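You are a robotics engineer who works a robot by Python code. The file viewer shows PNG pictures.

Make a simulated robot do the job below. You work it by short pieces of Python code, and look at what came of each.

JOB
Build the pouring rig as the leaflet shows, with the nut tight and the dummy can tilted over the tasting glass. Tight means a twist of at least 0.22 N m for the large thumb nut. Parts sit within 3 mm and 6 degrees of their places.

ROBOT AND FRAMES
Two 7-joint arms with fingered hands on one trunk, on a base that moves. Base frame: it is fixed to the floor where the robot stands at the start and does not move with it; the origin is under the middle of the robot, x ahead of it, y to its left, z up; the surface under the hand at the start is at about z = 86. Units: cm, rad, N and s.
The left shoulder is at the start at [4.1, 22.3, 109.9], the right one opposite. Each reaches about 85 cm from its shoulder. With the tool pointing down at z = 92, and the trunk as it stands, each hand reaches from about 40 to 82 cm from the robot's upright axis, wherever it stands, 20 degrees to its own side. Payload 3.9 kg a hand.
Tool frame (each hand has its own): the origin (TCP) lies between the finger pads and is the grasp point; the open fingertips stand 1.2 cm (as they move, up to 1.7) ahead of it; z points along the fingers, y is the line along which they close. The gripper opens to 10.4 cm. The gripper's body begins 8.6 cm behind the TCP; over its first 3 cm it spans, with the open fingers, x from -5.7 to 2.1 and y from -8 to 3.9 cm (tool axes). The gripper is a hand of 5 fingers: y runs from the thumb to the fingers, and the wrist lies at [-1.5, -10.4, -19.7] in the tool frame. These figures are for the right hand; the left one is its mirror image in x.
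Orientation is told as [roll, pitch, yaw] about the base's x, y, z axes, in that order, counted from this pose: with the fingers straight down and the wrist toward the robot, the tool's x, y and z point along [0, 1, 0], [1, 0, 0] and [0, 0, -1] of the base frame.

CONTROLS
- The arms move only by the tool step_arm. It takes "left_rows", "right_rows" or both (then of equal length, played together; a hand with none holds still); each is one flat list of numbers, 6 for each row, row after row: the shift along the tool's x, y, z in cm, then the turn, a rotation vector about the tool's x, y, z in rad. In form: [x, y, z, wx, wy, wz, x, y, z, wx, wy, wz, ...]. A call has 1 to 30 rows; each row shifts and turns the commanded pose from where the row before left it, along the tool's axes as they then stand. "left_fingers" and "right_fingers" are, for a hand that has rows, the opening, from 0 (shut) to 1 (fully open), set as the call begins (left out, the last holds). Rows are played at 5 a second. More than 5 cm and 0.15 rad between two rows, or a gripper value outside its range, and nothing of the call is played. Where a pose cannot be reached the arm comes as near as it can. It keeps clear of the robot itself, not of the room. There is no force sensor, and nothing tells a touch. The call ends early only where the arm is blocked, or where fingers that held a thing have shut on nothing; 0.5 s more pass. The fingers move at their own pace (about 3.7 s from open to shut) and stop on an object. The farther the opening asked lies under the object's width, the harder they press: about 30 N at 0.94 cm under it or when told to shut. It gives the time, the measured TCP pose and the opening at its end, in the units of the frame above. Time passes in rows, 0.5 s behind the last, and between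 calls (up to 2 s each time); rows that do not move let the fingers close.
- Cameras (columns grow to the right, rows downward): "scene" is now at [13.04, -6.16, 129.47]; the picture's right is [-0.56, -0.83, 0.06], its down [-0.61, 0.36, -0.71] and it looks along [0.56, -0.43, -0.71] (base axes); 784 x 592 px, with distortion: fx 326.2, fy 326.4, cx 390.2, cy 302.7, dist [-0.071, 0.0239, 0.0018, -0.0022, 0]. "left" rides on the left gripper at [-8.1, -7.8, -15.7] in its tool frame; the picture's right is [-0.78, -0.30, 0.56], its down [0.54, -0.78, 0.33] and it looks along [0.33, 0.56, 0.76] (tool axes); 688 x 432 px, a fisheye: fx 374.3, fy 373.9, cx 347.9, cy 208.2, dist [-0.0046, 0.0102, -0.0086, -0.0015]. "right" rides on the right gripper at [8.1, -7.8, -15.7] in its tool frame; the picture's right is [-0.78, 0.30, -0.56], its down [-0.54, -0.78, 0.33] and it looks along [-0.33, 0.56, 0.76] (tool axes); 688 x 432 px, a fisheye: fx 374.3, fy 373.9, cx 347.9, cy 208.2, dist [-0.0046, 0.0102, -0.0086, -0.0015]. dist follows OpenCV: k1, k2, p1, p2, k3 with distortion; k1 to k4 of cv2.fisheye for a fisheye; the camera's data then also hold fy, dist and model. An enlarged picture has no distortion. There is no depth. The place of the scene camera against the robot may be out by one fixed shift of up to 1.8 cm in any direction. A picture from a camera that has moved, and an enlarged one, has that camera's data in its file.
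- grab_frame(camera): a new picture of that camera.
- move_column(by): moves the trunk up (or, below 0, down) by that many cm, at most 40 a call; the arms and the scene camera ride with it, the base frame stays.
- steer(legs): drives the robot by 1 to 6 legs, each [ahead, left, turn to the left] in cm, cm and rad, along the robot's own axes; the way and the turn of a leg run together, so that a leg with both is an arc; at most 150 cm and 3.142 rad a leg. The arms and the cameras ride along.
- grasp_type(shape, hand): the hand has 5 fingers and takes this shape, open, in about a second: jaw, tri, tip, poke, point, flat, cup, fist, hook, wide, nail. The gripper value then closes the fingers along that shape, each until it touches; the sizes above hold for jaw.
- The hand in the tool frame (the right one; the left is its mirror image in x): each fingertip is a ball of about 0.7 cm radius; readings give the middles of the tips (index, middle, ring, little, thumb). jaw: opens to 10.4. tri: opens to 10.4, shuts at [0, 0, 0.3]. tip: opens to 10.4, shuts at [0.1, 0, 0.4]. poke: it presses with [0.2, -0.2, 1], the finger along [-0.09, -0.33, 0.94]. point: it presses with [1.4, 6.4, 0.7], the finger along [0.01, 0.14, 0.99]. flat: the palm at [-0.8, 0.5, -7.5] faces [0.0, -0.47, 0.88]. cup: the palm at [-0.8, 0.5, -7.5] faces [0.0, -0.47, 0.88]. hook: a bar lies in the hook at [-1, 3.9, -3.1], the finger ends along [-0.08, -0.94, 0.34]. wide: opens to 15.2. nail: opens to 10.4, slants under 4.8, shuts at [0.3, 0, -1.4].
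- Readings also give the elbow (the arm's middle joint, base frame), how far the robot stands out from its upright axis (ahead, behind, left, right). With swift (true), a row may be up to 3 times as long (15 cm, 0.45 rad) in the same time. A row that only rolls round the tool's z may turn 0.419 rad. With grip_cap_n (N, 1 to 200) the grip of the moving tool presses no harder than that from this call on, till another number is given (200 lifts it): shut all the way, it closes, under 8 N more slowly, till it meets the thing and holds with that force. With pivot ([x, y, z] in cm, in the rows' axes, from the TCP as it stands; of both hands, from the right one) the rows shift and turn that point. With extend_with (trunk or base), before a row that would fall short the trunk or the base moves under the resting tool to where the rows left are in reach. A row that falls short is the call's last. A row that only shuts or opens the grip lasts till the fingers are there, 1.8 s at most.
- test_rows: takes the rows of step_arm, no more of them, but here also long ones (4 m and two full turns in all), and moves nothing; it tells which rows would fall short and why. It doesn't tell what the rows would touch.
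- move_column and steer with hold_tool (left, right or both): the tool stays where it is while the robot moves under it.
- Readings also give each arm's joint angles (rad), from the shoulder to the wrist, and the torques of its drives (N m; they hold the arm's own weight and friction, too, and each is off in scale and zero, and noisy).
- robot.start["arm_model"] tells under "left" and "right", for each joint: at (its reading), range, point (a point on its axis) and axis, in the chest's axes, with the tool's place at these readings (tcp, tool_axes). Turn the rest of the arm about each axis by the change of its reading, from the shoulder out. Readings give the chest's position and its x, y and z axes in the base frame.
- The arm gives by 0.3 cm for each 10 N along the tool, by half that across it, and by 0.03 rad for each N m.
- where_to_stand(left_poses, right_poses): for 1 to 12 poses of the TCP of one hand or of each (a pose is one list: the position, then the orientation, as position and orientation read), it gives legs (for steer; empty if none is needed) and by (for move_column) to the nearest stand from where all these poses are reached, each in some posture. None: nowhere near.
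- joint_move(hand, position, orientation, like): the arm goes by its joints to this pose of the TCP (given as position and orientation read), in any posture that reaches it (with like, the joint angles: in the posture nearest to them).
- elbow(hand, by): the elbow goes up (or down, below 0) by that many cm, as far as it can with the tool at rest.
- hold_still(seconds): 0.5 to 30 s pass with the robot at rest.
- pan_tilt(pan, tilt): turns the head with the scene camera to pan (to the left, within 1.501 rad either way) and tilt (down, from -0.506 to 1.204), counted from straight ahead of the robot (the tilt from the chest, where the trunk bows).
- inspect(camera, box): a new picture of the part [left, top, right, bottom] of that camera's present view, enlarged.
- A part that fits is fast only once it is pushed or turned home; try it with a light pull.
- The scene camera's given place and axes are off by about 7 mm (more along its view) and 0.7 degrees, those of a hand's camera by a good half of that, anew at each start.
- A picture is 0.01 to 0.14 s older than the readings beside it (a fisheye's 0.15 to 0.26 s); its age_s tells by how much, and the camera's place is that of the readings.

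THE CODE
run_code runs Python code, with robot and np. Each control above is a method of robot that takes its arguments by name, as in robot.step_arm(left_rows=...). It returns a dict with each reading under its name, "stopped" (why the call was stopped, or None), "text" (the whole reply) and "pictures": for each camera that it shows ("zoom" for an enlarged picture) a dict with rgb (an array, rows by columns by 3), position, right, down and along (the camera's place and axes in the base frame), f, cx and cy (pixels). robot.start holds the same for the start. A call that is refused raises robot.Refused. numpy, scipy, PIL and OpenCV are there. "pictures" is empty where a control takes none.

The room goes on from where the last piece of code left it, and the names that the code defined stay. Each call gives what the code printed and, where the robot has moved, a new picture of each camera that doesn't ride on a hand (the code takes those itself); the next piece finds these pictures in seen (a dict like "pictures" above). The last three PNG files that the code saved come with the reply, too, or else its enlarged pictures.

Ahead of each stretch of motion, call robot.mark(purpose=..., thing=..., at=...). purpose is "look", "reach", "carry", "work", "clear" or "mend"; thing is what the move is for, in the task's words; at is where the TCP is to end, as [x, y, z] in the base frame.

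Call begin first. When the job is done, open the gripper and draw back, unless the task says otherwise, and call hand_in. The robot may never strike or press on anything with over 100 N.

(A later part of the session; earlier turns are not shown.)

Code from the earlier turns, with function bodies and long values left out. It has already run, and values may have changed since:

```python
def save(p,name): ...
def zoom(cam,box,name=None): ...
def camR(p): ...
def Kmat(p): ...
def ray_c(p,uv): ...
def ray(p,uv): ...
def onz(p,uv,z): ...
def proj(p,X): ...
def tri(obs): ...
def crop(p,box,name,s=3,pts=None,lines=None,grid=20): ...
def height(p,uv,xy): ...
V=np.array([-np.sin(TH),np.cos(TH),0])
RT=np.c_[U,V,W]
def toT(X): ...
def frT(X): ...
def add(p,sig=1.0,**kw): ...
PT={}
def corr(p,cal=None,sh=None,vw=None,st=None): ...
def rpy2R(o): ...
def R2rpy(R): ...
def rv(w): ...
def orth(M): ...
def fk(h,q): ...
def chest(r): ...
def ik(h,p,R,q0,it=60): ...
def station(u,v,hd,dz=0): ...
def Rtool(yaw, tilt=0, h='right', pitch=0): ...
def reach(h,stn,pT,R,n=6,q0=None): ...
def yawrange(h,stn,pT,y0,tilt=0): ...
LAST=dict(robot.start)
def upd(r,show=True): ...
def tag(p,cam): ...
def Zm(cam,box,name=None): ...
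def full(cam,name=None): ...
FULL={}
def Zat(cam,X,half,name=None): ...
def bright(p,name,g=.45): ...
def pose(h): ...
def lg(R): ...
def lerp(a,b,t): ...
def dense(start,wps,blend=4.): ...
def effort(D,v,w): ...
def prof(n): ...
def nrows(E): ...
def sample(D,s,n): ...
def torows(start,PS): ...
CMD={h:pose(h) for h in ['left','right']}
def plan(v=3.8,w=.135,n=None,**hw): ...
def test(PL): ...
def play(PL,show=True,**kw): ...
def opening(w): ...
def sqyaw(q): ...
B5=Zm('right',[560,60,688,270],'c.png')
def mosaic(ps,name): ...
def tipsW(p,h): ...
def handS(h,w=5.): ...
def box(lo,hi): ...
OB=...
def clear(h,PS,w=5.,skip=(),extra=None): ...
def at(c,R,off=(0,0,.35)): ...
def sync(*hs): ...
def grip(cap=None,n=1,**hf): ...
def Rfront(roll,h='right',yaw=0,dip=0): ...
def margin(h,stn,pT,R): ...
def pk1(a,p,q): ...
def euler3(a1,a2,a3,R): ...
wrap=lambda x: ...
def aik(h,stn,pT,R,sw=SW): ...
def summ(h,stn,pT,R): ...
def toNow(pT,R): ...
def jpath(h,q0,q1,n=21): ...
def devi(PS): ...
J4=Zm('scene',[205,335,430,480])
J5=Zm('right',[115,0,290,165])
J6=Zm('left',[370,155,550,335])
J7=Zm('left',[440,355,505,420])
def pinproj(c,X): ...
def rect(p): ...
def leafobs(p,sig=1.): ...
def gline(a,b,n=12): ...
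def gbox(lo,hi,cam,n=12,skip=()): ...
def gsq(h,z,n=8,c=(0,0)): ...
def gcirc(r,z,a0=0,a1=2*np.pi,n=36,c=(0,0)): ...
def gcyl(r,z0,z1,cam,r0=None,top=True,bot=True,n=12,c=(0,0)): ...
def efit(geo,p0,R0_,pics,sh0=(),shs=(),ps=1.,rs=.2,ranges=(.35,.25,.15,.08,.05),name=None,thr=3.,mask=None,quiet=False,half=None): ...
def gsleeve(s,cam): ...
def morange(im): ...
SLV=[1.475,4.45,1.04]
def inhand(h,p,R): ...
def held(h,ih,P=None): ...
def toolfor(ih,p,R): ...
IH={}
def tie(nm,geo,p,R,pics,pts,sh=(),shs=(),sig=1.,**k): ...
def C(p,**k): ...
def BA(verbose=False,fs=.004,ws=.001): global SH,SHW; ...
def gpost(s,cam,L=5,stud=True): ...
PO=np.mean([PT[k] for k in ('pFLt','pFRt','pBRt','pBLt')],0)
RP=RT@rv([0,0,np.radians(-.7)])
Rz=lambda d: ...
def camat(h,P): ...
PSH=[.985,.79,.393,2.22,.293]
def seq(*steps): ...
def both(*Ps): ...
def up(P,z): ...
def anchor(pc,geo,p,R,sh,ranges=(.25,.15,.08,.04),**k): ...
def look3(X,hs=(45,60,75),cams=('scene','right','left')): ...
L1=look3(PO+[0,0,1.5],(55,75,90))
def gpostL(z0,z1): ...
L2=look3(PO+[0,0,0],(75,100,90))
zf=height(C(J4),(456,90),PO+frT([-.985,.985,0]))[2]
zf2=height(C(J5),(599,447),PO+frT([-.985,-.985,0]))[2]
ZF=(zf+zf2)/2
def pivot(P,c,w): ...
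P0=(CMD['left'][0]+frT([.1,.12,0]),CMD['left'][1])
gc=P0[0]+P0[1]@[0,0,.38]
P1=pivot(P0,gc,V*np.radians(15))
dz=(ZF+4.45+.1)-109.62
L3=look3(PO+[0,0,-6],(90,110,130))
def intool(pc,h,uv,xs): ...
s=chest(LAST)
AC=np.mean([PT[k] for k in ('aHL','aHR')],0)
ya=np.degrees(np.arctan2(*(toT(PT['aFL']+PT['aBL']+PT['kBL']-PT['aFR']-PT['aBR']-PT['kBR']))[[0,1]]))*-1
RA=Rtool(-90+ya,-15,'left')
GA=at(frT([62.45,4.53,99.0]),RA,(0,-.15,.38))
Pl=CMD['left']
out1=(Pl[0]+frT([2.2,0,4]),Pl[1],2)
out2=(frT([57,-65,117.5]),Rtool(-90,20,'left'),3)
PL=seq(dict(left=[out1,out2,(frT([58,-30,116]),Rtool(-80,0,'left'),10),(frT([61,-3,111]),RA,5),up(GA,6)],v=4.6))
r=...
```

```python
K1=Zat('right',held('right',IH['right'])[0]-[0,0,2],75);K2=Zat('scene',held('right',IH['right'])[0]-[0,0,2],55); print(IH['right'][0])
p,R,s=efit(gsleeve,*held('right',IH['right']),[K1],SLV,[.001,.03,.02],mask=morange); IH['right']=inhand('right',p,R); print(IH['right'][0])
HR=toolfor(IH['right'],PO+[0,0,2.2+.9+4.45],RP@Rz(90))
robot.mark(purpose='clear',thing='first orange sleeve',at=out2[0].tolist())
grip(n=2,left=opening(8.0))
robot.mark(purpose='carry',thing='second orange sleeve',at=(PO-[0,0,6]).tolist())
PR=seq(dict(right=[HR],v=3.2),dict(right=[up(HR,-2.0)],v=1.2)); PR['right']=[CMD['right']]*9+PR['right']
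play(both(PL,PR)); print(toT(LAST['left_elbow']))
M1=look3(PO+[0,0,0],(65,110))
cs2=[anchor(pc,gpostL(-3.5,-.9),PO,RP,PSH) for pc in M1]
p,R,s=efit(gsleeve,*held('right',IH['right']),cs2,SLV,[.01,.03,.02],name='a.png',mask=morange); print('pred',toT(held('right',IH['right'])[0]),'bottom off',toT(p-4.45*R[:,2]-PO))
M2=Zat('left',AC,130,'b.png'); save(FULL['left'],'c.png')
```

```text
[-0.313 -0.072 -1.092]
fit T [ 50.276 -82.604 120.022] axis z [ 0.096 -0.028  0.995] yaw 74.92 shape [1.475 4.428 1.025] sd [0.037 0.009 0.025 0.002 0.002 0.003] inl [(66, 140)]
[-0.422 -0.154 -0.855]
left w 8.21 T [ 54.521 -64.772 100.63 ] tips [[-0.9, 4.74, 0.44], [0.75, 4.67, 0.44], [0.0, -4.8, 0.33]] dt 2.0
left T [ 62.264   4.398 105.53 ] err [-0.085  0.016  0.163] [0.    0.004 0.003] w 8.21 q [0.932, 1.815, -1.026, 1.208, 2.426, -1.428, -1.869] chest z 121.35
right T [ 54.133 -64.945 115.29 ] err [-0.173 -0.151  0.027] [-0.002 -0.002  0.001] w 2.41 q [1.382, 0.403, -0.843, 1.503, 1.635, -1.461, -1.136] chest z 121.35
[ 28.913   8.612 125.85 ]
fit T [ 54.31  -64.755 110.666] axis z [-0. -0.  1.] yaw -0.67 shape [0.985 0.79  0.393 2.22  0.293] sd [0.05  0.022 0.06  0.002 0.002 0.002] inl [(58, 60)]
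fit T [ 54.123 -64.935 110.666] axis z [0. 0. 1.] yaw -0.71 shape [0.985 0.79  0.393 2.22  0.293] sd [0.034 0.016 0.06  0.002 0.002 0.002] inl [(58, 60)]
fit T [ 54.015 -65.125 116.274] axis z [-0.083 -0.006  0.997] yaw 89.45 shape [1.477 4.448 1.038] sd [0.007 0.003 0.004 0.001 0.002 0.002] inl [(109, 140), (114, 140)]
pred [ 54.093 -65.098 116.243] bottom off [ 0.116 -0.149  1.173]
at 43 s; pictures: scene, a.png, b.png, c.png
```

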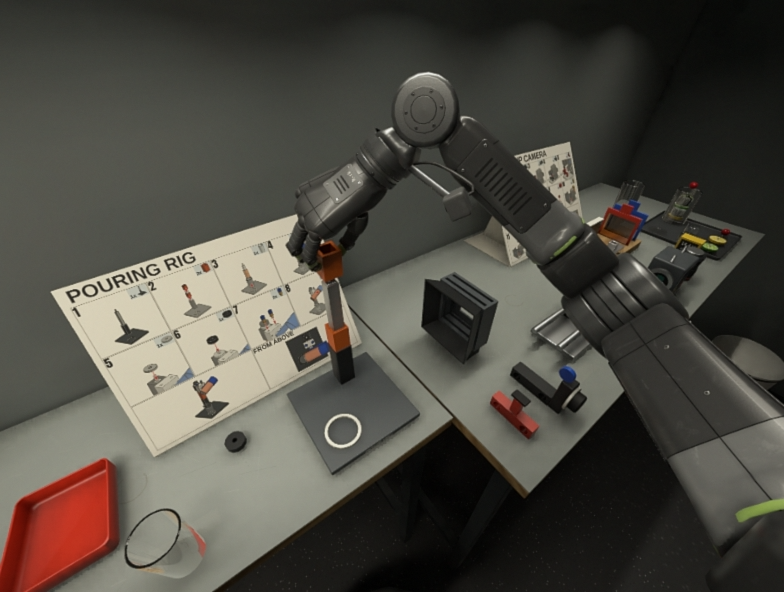

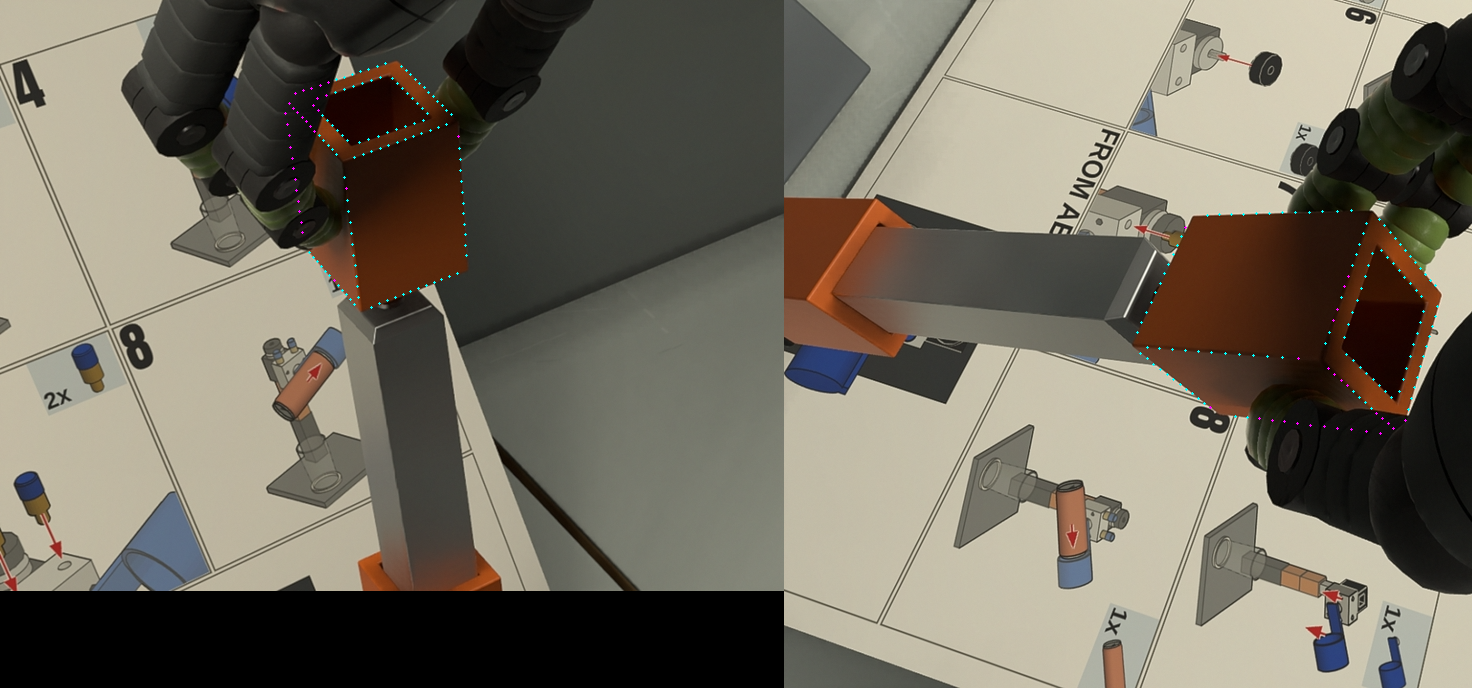

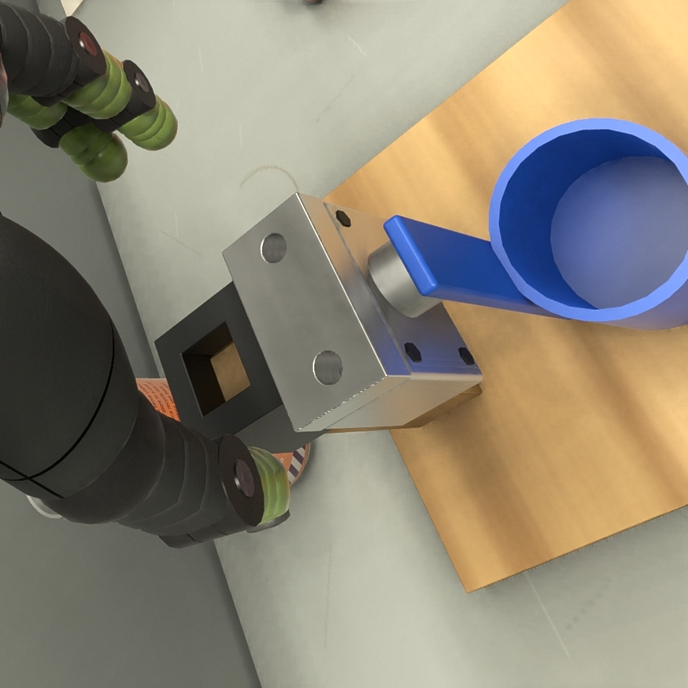

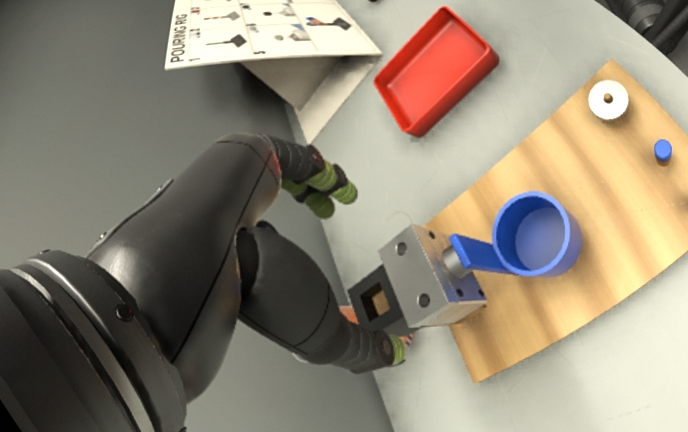

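```python
CMD['right']=(CMD['right'][0]+frT([-.12,-.1,0]),CMD['right'][1])
IH['right']=inhand('right',p,R)
T0=toolfor(IH['right'],PO+[0,0,4.45],RP@Rz(90)); gc=T0[0]+T0[1]@[0,0,.38]
def tl(a,z): return up(pivot(T0,gc,V*np.radians(a)),z)
zend=ZF+4.45+.1-PO[2]
PL=seq(dict(right=[up(T0,.45)],v=1,w=.06),dict(right=[up(T0,-3)+(.6,),tl(24,-5.3)+(.6,),tl(40,-7.8)+(.6,),tl(40,zend)],v=1.1,w=.085))
clear('right',PL['right'][7:],4); r=test(PL); assert 'every row is in reach' in r['text']
play({'right':PL['right'][:7]})
M3=look3(PO+[0,0,0],(65,110))
cs2=[anchor(pc,gpostL(-7,-4.5),PO,RP,PSH) for pc in M3]
p,R,s=efit(gsleeve,*held('right',IH['right']),cs2,SLV,[.01,.03,.02],name='a.png',mask=morange); pr=held('right',IH['right'])[0]; print('pred',toT(pr))
assert np.linalg.norm(p-pr)<.45 and p[2]-4.45<PO[2]-1.2
play({'right':PL['right'][7:]})
M4=look3(PO+[0,0,-4],(90,130))
p,R,s=efit(gsleeve,frT([54.27,-64.95,ZF+9.1]),RP,[anchor(pc,lambda s,c:gpost(s,c,3,False),PO,RP,PSH) for pc in M4],SLV,[.01,.03,.02],name='b.png',mask=morange)
```

```text
right clear {'post': (0.68, 9, [0.0, -2.7, 0.2]), 'stud': (0.79, 9, [0.5, 0.9, -9.1])}
17 every row is in reach
right fingertips at the last pose, as now bent (base frame): [[36.0, -74.4, 104.6], [37.7, -74.7, 104.1], [40.5, -77.7, 110.5], [41.7, -78.1, 110.5], [35.8, -78.4, 104.6]]
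right T [ 54.203 -64.741 111.   ] err [-0.112  0.035  0.02 ] [-0.003 -0.     0.003] w 2.42 q [1.347, 0.372, -0.888, 1.44, 1.634, -1.496, -1.138] chest z 121.35
fit T [ 54.316 -64.766 110.666] axis z [-0.    -0.001  1.   ] yaw -0.66 shape [0.985 0.79  0.393 2.22  0.293] sd [0.051 0.025 0.06  0.002 0.002 0.002] inl [(56, 60)]
fit T [ 53.977 -64.863 110.667] axis z [ 0.002 -0.     1.   ] yaw -0.70 shape [0.985 0.79  0.393 2.22  0.293] sd [0.035 0.02  0.06  0.002 0.002 0.002] inl [(57, 60)]
fit T [ 54.37  -64.942 111.904] axis z [0.032 0.005 0.999] yaw 89.34 shape [1.493 4.471 1.046] sd [0.007 0.004 0.005 0.001 0.003 0.002] inl [(92, 140), (104, 140)]
pred [ 54.201 -64.911 111.993]
right T [ 54.765 -64.677 104.65 ] err [ 0.203  0.099 -0.25 ] [-0.006 -0.005  0.001] w 2.46 q [1.55, -0.033, -1.225, 0.449, 1.909, -1.869, -1.312] chest z 121.4
fit T [ 54.273 -64.752 110.618] axis z [-0. -0.  1.] yaw -0.70 shape [0.985 0.79  0.393 2.22  0.293] sd [0.044 0.02  0.036 0.002 0.002 0.002] inl [(58, 74)]
fit T [ 54.106 -65.026 110.628] axis z [-0.  0.  1.] yaw -0.70 shape [0.985 0.79  0.393 2.22  0.293] sd [0.007 0.014 0.025 0.002 0.002 0.002] inl [(68, 74)]
fit T [ 54.293 -64.929 105.795] axis z [0.02  0.018 1.   ] yaw -0.83 shape [1.464 4.543 1.016] sd [0.006 0.006 0.012 0.003 0.003 0.003] inl [(94, 140), (44, 140)]
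at 48 s; pictures: scene, a.png, b.png
```

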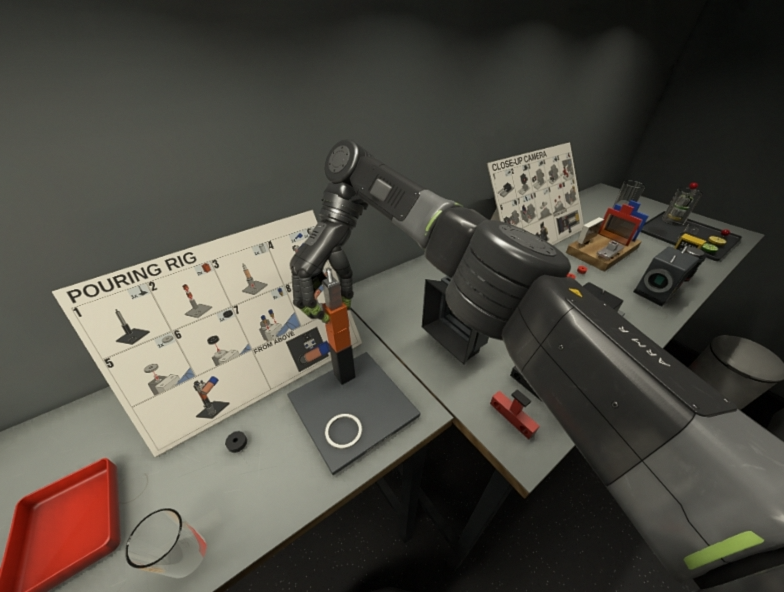

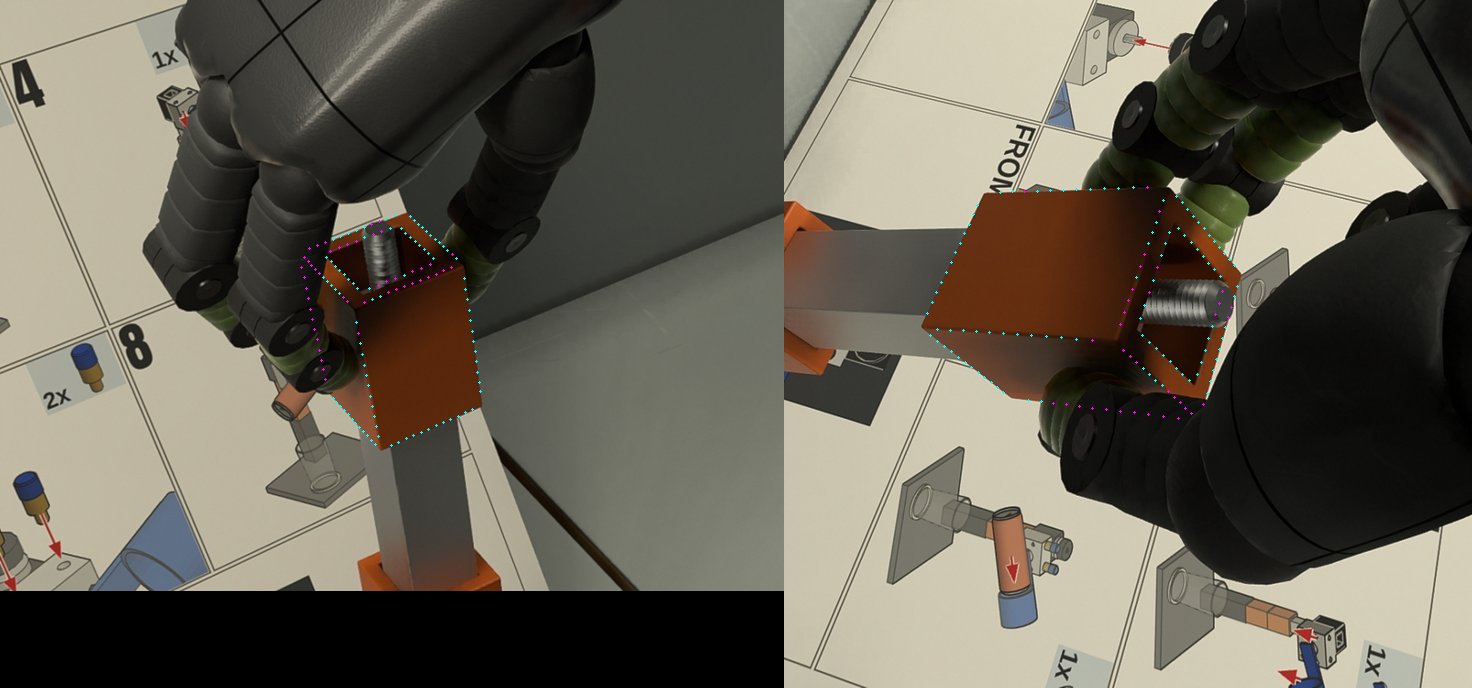

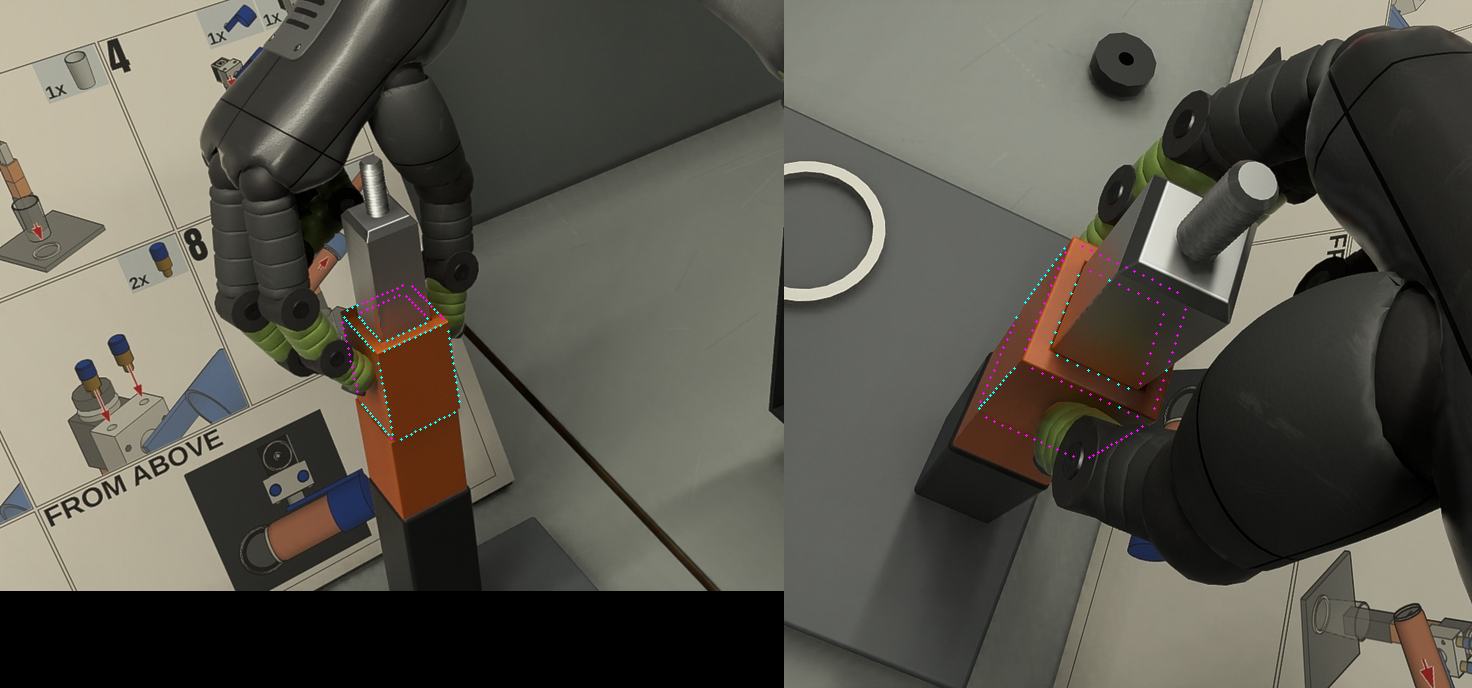

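```python
OB['foot']=box([52.7,-66.5,86],[55.8,-63.4,105.8])
GLc=PT['glass'].copy(); RG=Rtool(50,0); GG=at(GLc-[0,0,1.8],RG,(0,-.15,.38))
Pr=CMD['right']
PL=plan(v=4.2,right=[(Pr[0]+frT([1.0,0,4]),Pr[1],2),(frT([54.3,-64.8,117]),Rtool(85,5),2.5),(frT([45,-46,112]),Rtool(60,0),8),up(GG,9)+(2,),up(GG,6)])
clear('right',PL['right'],8.4); r=test(PL); assert 'every row is in reach' in r['text']
robot.mark(purpose='clear',thing='second orange sleeve',at=frT([54.3,-64.8,117]).tolist())
grip(n=1,right=opening(8.4))
robot.mark(purpose='reach',thing='tasting glass',at=GG[0].tolist())
play(PL); print(toT(LAST['right_elbow']))
N1=look3(GLc-[0,0,3],(70,110)); mosaic(N1,'a.png')
N2=Zat('scene',PO-[0,0,8],90,'b.png'); save(FULL['right'],'c.png')
```

```text
right clear {'post': (2.23, 0, [0.4, -4.6, -5.3]), 'stud': (2.12, 0, [0.5, 2.2, -8.3]), 'foot': (2.47, 0, [0.0, -4.9, 0.2]), 'glass': (3.59, 13, [0.0, -4.9, 0.2])}
14 every row is in reach
right fingertips at the last pose, as now bent (base frame): [[33.6, -39.9, 99.0], [34.6, -41.3, 99.0], [33.8, -43.9, 106.0], [34.4, -44.9, 106.4], [30.8, -42.8, 99.1]]
right w 8.8 T [ 54.79  -64.691 104.65 ] tips [[0.9, 4.9, 0.4], [-0.78, 4.94, 0.43], [-0.02, -5.01, 0.28]] dt 1.5
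right T [ 42.141 -32.067  99.57 ] err [ 0.074  0.087 -0.137] [-0.008 -0.004 -0.002] w 8.78 q [1.59, -0.113, -1.628, 1.815, 1.129, -1.011, 0.756] chest z 121.18
[ 31.979 -71.061 121.11 ]
at 53 s; pictures: scene, a.png, b.png, c.png
```

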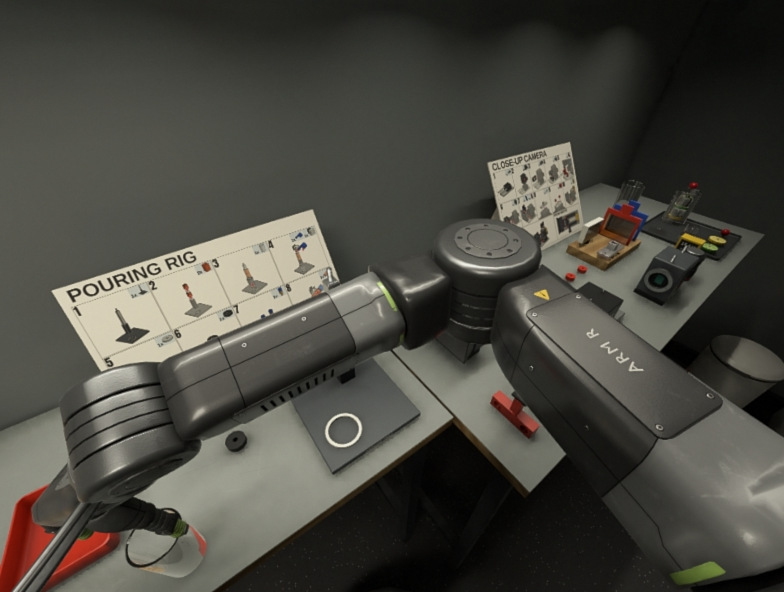

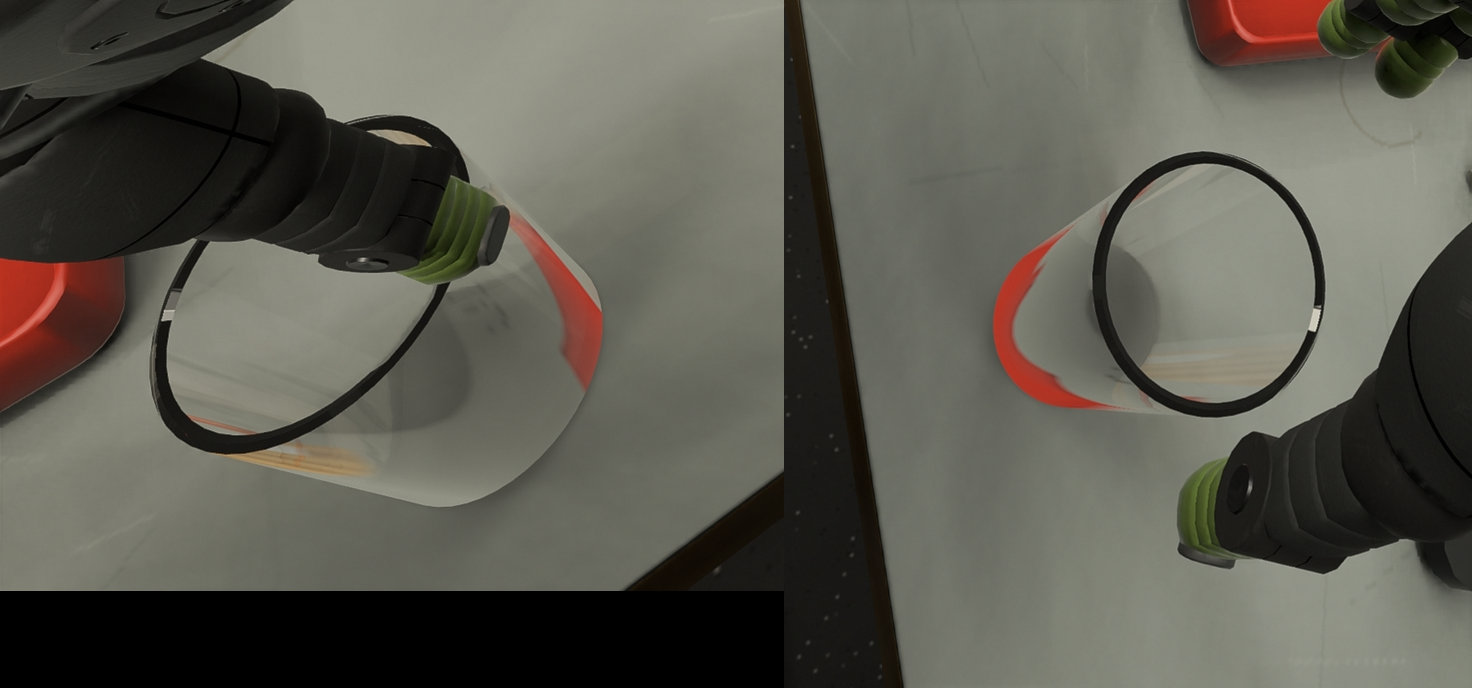

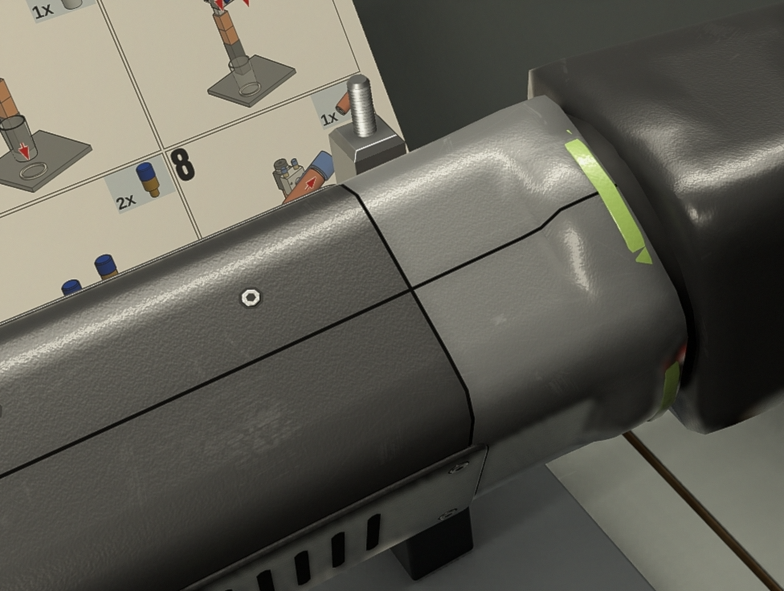

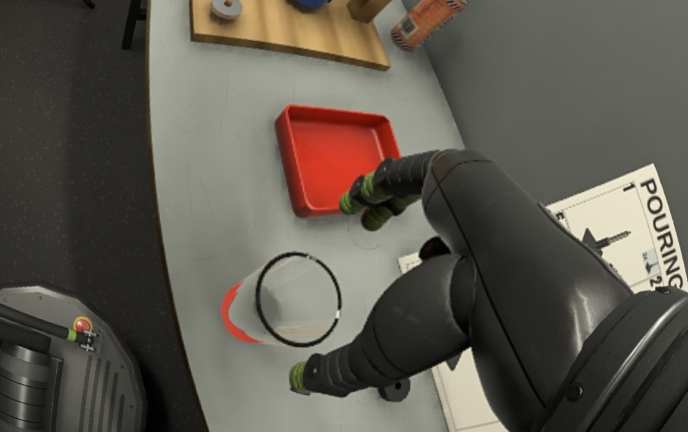

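```python
def gglass(s,cam): return gcyl(s[0],-s[2],0,cam,r0=s[3])+gcirc(s[1],0)
GSH=[3.0,2.78,9.15,2.4]
for pc in N1: efit(gglass,GLc,RT,[pc],GSH,[.01,.05,.1,.1],rs=.002)
GLc,_,GSH=efit(gglass,GLc,RT,N1,GSH,[.1,.1,.2,.2],rs=.002,name='a.png')
def gring(s,cam): return gcirc(s[0],0)+gcirc(s[1],0)
RINGc,_,RSH=efit(gring,PT['ring'],RT,[J4,J5,J6],[3.2,2.7],[.1,.1],rs=.002)
# nut and actuator, for later
def gnut(s,cam,k=12):
    P=[np.array([s[0]*np.cos(2*np.pi*i/k),s[0]*np.sin(2*np.pi*i/k),0]) for i in range(k)]; out=[]; d=np.array([0,0,-s[1]]); vis=[]
    for i in range(k):
        out.append(gline(P[i-1],P[i],4)); a=2*np.pi*(i-.5)/k; vis.append(cam[0]*np.cos(a)+cam[1]*np.sin(a)>1.55)
        if vis[-1]: out.append(gline(P[i-1]+d,P[i]+d,4))
    for i in range(k):
        if vis[i]!=vis[i-1]: out.append(gline(P[i-1],P[i-1]+d,5))
    return out+gcirc(s[2],0,n=16)
v0=toT(onz(C(J7),(1052-688,479),PT['nut'][2])-PT['nut']); print(np.hypot(*v0[:2]),np.degrees(np.arctan2(v0[1],v0[0]))%30)
NUTc,NUTR,NSH=efit(gnut,PT['nut'],RT@Rz(np.degrees(np.arctan2(v0[1],v0[0]))%30),[J7,J4,J5,B5],[1.65,1.45,.41],[.1,.2,.05],rs=.02,ranges=(.2,.1,.06))
```

```text
fit T [ 42.178 -32.016  94.873] axis z [ 0.    -0.001  1.   ] yaw 0.00 shape [3.004 2.714 9.03  2.517] sd [0.082 0.054 0.148 0.001 0.002 0.002] inl [(89, 114)]
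fit T [ 42.002 -32.229  94.874] axis z [-0.     0.001  1.   ] yaw 0.00 shape [3.003 2.711 9.083 2.505] sd [0.038 0.004 0.07  0.001 0.002 0.002] inl [(107, 114)]
fit T [ 41.797 -32.231  95.255] axis z [-0.001  0.002  1.   ] yaw 0.00 shape [2.944 2.657 8.629 2.479] sd [0.01  0.004 0.019 0.001 0.001 0.002] inl [(48, 114), (97, 114)]
fit T [ 44.356 -58.774  87.753] axis z [-0.001 -0.     1.   ] yaw -0.00 shape [3.108 2.588] sd [0.006 0.005 0.01  0.002 0.002 0.002] inl [(72, 72), (72, 72), (68, 72)]
1.7246014301137198 21.8277235502524
fit T [ 53.752 -43.088  87.444] axis z [-0.009 -0.008  1.   ] yaw 22.19 shape [1.703 1.518 0.426] sd [0.003 0.002 0.006 0.004 0.004 0.007] inl [(79, 90), (78, 94), (86, 98), (84, 98)]
at 53 s; pictures: a.png
```

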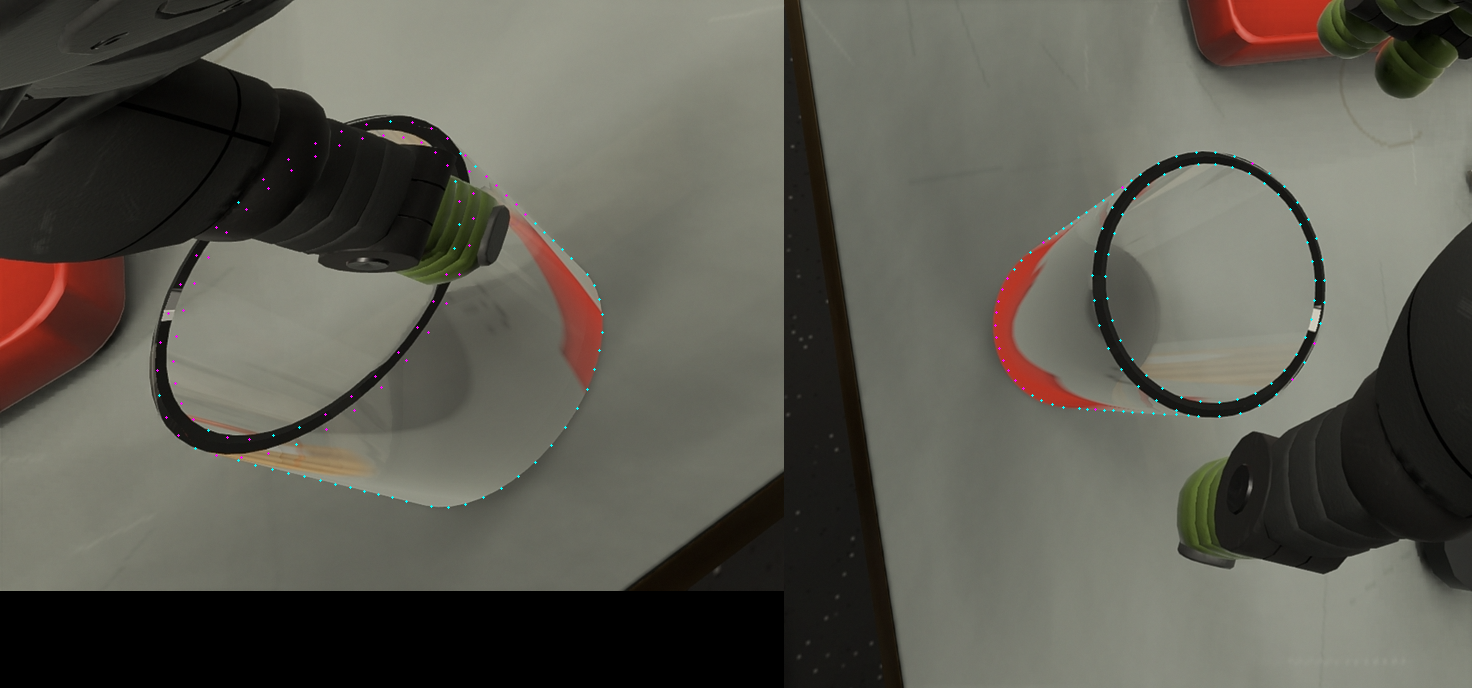

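```python
GSH=[3.0,2.71,9.03,2.505]; GLc=frT([41.97,-32.23,94.98]); GG=at(GLc-[0,0,1.8],RG,(0,-.15,.38))
play(plan(v=2.5,right=[GG]))
grip(10,right=0)
O1=Zat('right',GLc-[0,0,3],120)
p,R,s=efit(gglass,GLc,RT,[O1],GSH,[.001,.01,.01,.01],name='a.png'); IH['right']=inhand('right',p,R); print(IH['right'][0])
```

```text
right T [ 42.101 -32.109  93.23 ] err [ 0.034  0.007 -0.33 ] [-0.008 -0.004 -0.002] w 8.78 q [1.304, -0.098, -1.613, 1.784, 0.913, -1.087, 0.658] chest z 121.5
right w 4.83 T [ 42.169 -32.173  93.32 ] tips [[0.78, 2.86, 0.35], [-0.92, 2.89, 0.38], [0.08, -3.7, 0.31]] dt 3.0
fit T [ 42.091 -32.462  94.957] axis z [-0.003 -0.004  1.   ] yaw 0.03 shape [3.    2.706 9.03  2.507] sd [0.016 0.005 0.023 0.001 0.002 0.2  ] inl [(81, 114)]
[-0.132 -0.279 -1.636]
at 57 s; pictures: scene, a.png
```

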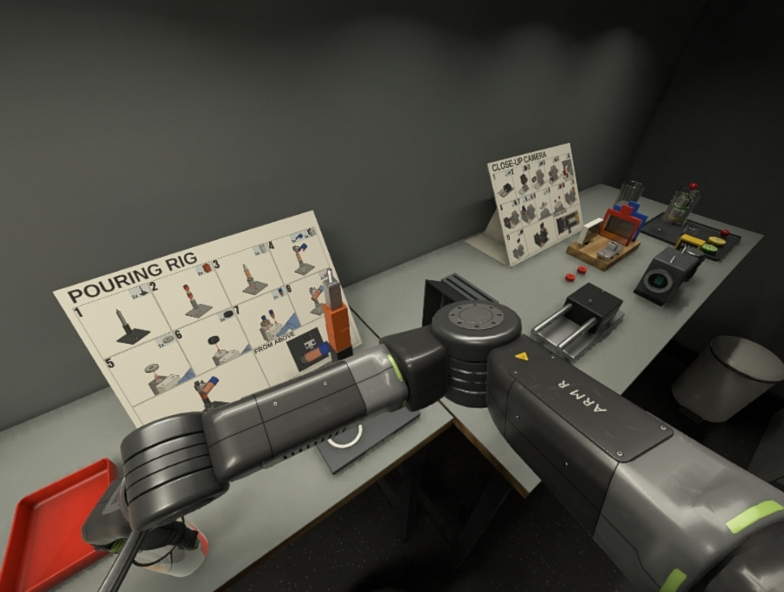

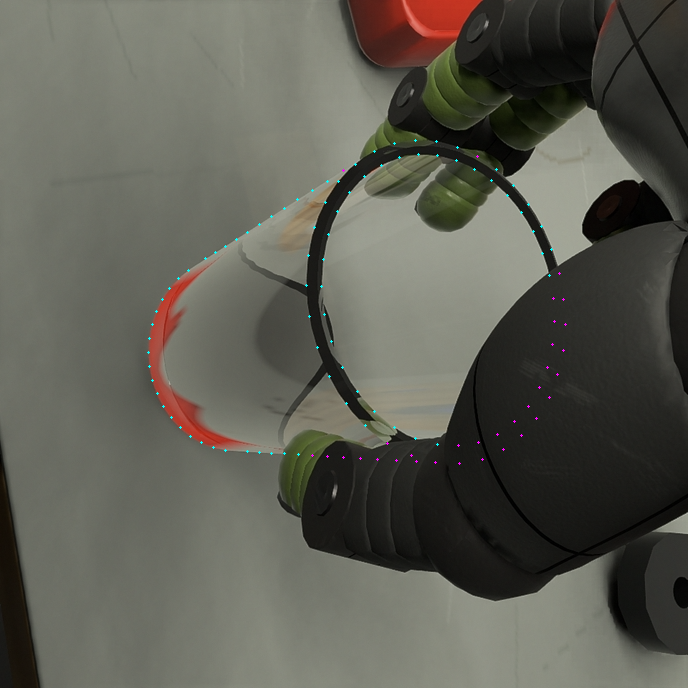

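```python
TG=toolfor(IH['right'],RINGc+[0,0,9.03],RT@Rz(5))
robot.mark(purpose='carry',thing='tasting glass',at=(TG[0]-[0,0,.5]).tolist())
PL=plan(v=3.2,right=[up(CMD['right'],4)+(2.5,),up(TG,2.2)+(1.5,),up(TG,1.1)]); clear('right',PL['right'],5.8,skip=('glass',))
play(PL)
O2=look3(RINGc+[0,0,5],(65,130))
cs2=[anchor(pc,gring,RINGc,RT,RSH,thr=8) for pc in O2]
p,R,s=efit(gglass,*held('right',IH['right']),cs2[1:],GSH,[.001,.01,.01,.01]); print('bottom off',toT(p-9.03*R[:,2]-RINGc))
p,R,s=efit(gglass,p,R,cs2,GSH,[.01,.01,.03,.01],name='a.png'); print('bottom off',toT(p-9.03*R[:,2]-RINGc),inhand('right',p,R)[0])
efit(gring,RINGc,RT,cs2,RSH,[.001]*2,rs=.001,ps=.001,name='b.png',ranges=(.05,));
```

```text
right clear {'post': (4.6, 10, [-4.2, 0.9, -9.1]), 'foot': (3.84, 10, [-4.2, 0.9, -9.1])}
right T [ 44.385 -58.475  96.22 ] err [-0.019  0.012 -0.024] [-0.01  -0.004 -0.002] w 4.83 q [1.361, 0.59, -1.47, 1.906, 1.438, -0.977, -0.11] chest z 121.46
fit T [ 44.33  -58.565  87.723] axis z [-0. -0.  1.] yaw -0.00 shape [3.108 2.588] sd [0.023 0.01  0.048 0.002 0.002 0.002] inl [(49, 72)]
fit T [ 44.311 -58.751  87.7  ] axis z [ 0. -0.  1.] yaw 0.00 shape [3.108 2.588] sd [0.015 0.006 0.04  0.002 0.002 0.002] inl [(48, 72)]
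fit T [ 44.381 -58.683  97.884] axis z [0.002 0.01  1.   ] yaw 4.91 shape [3.    2.707 9.03  2.506] sd [0.018 0.007 0.027 0.001 0.003 0.2  ] inl [(76, 114)]
bottom off [ 0.011 -0.003  1.101]
fit T [ 44.249 -58.715  98.07 ] axis z [-0.001  0.007  1.   ] yaw -1.71 shape [2.998 2.712 9.024 2.505] sd [0.012 0.005 0.018 0.001 0.002 0.02 ] inl [(85, 114), (76, 114)]
bottom off [-0.102 -0.004  1.287] [-0.052 -0.304 -1.845]
fit T [ 44.356 -58.774  87.753] axis z [ 0. -0.  1.] yaw -0.00 shape [3.107 2.588] sd [0.001 0.001 0.001 0.001 0.001 0.001] inl [(49, 72), (48, 72)]
at 60 s; pictures: scene, a.png, b.png
```

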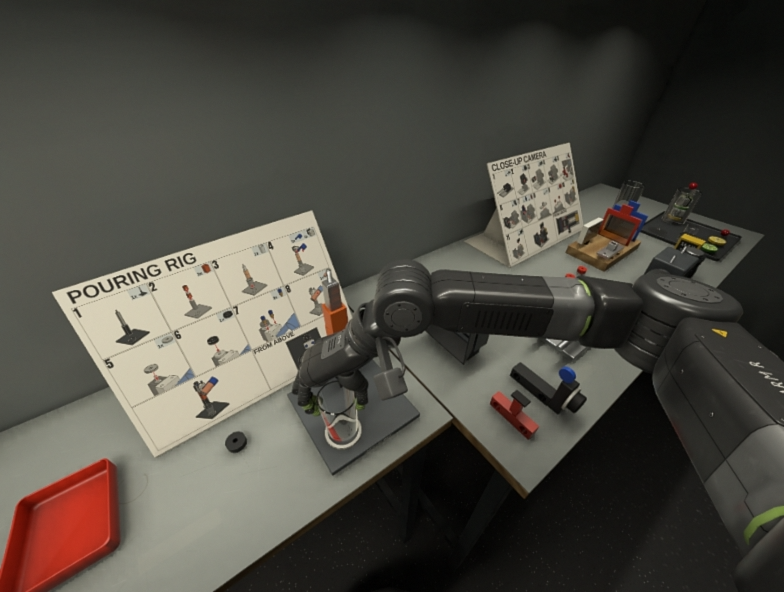

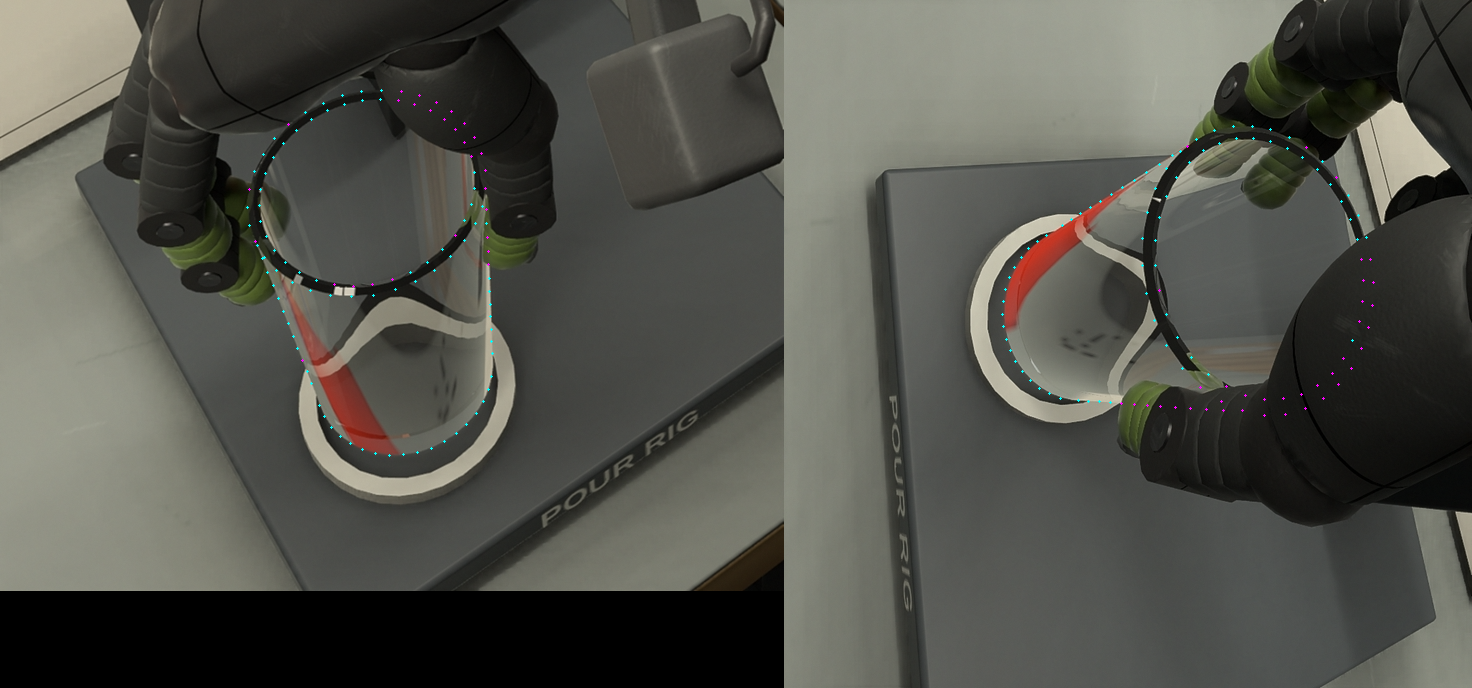

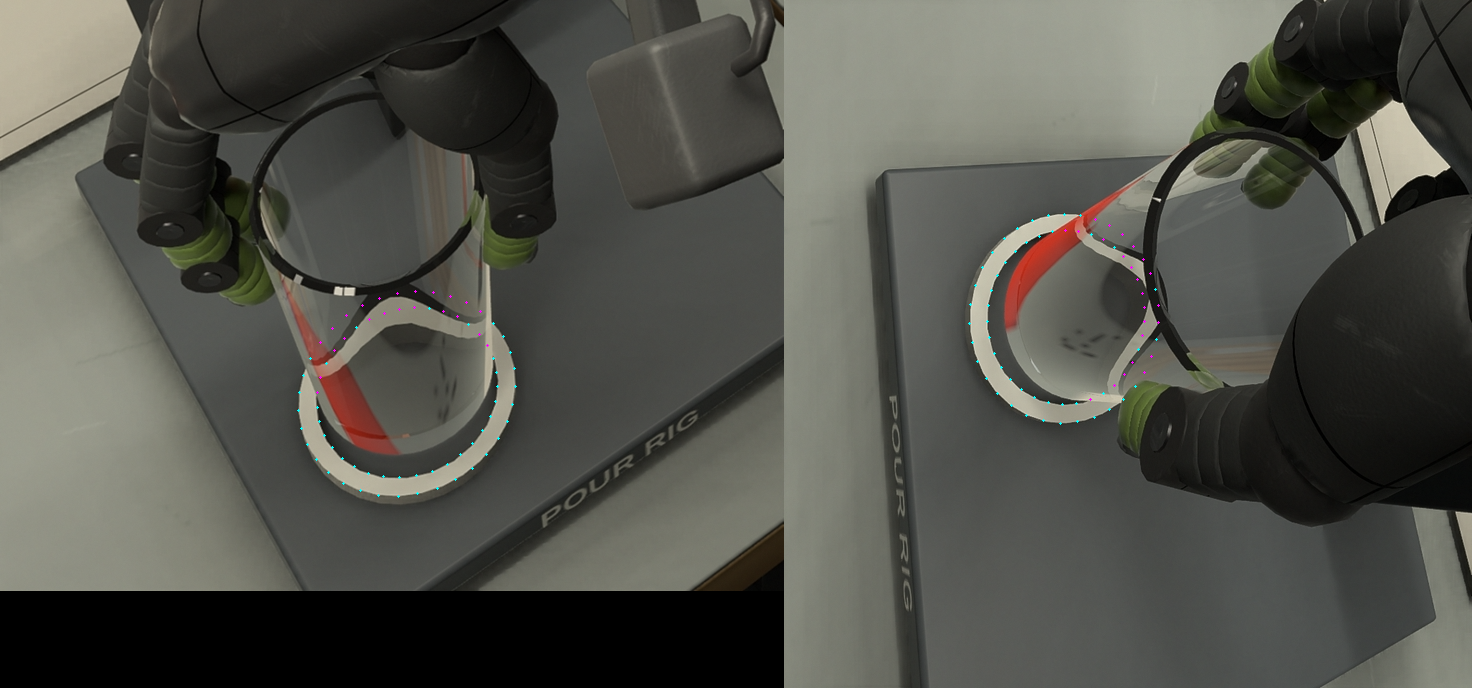

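```python
play(plan(v=.7,right=[(CMD['right'][0]+frT([.03,0,-1.6]),CMD['right'][1])]))
O3=look3(RINGc+[0,0,4],(65,130))
cs2=[anchor(pc,gring,RINGc,RT,RSH,thr=8) for pc in O3]
p,R,s=efit(gglass,*held('right',IH['right']),cs2[1:],GSH,[.001,.01,.01,.01]); print('bottom off',toT(p-9.03*R[:,2]-RINGc))
mosaic(look3(RINGc,(35,60)),'a.png')
```

```text
right T [ 44.371 -58.303  94.64 ] err [-0.063  0.184 -0.004] [-0.008 -0.006 -0.002] w 4.83 q [1.333, 0.588, -1.48, 1.892, 1.414, -0.956, -0.122] chest z 121.44
fit T [ 44.329 -58.564  87.694] axis z [ 0. -0.  1.] yaw 0.00 shape [3.108 2.588] sd [0.023 0.01  0.048 0.002 0.002 0.002] inl [(50, 72)]
fit T [ 44.148 -58.732  87.664] axis z [-0.  0.  1.] yaw -0.00 shape [3.108 2.588] sd [0.015 0.007 0.041 0.002 0.002 0.002] inl [(43, 72)]
fit T [ 44.437 -58.674  96.529] axis z [0.012 0.012 1.   ] yaw 4.37 shape [3.    2.718 9.029 2.509] sd [0.022 0.009 0.032 0.002 0.003 0.2  ] inl [(52, 114)]
bottom off [-0.026 -0.013 -0.252]
at 61 s; pictures: scene, a.png
```

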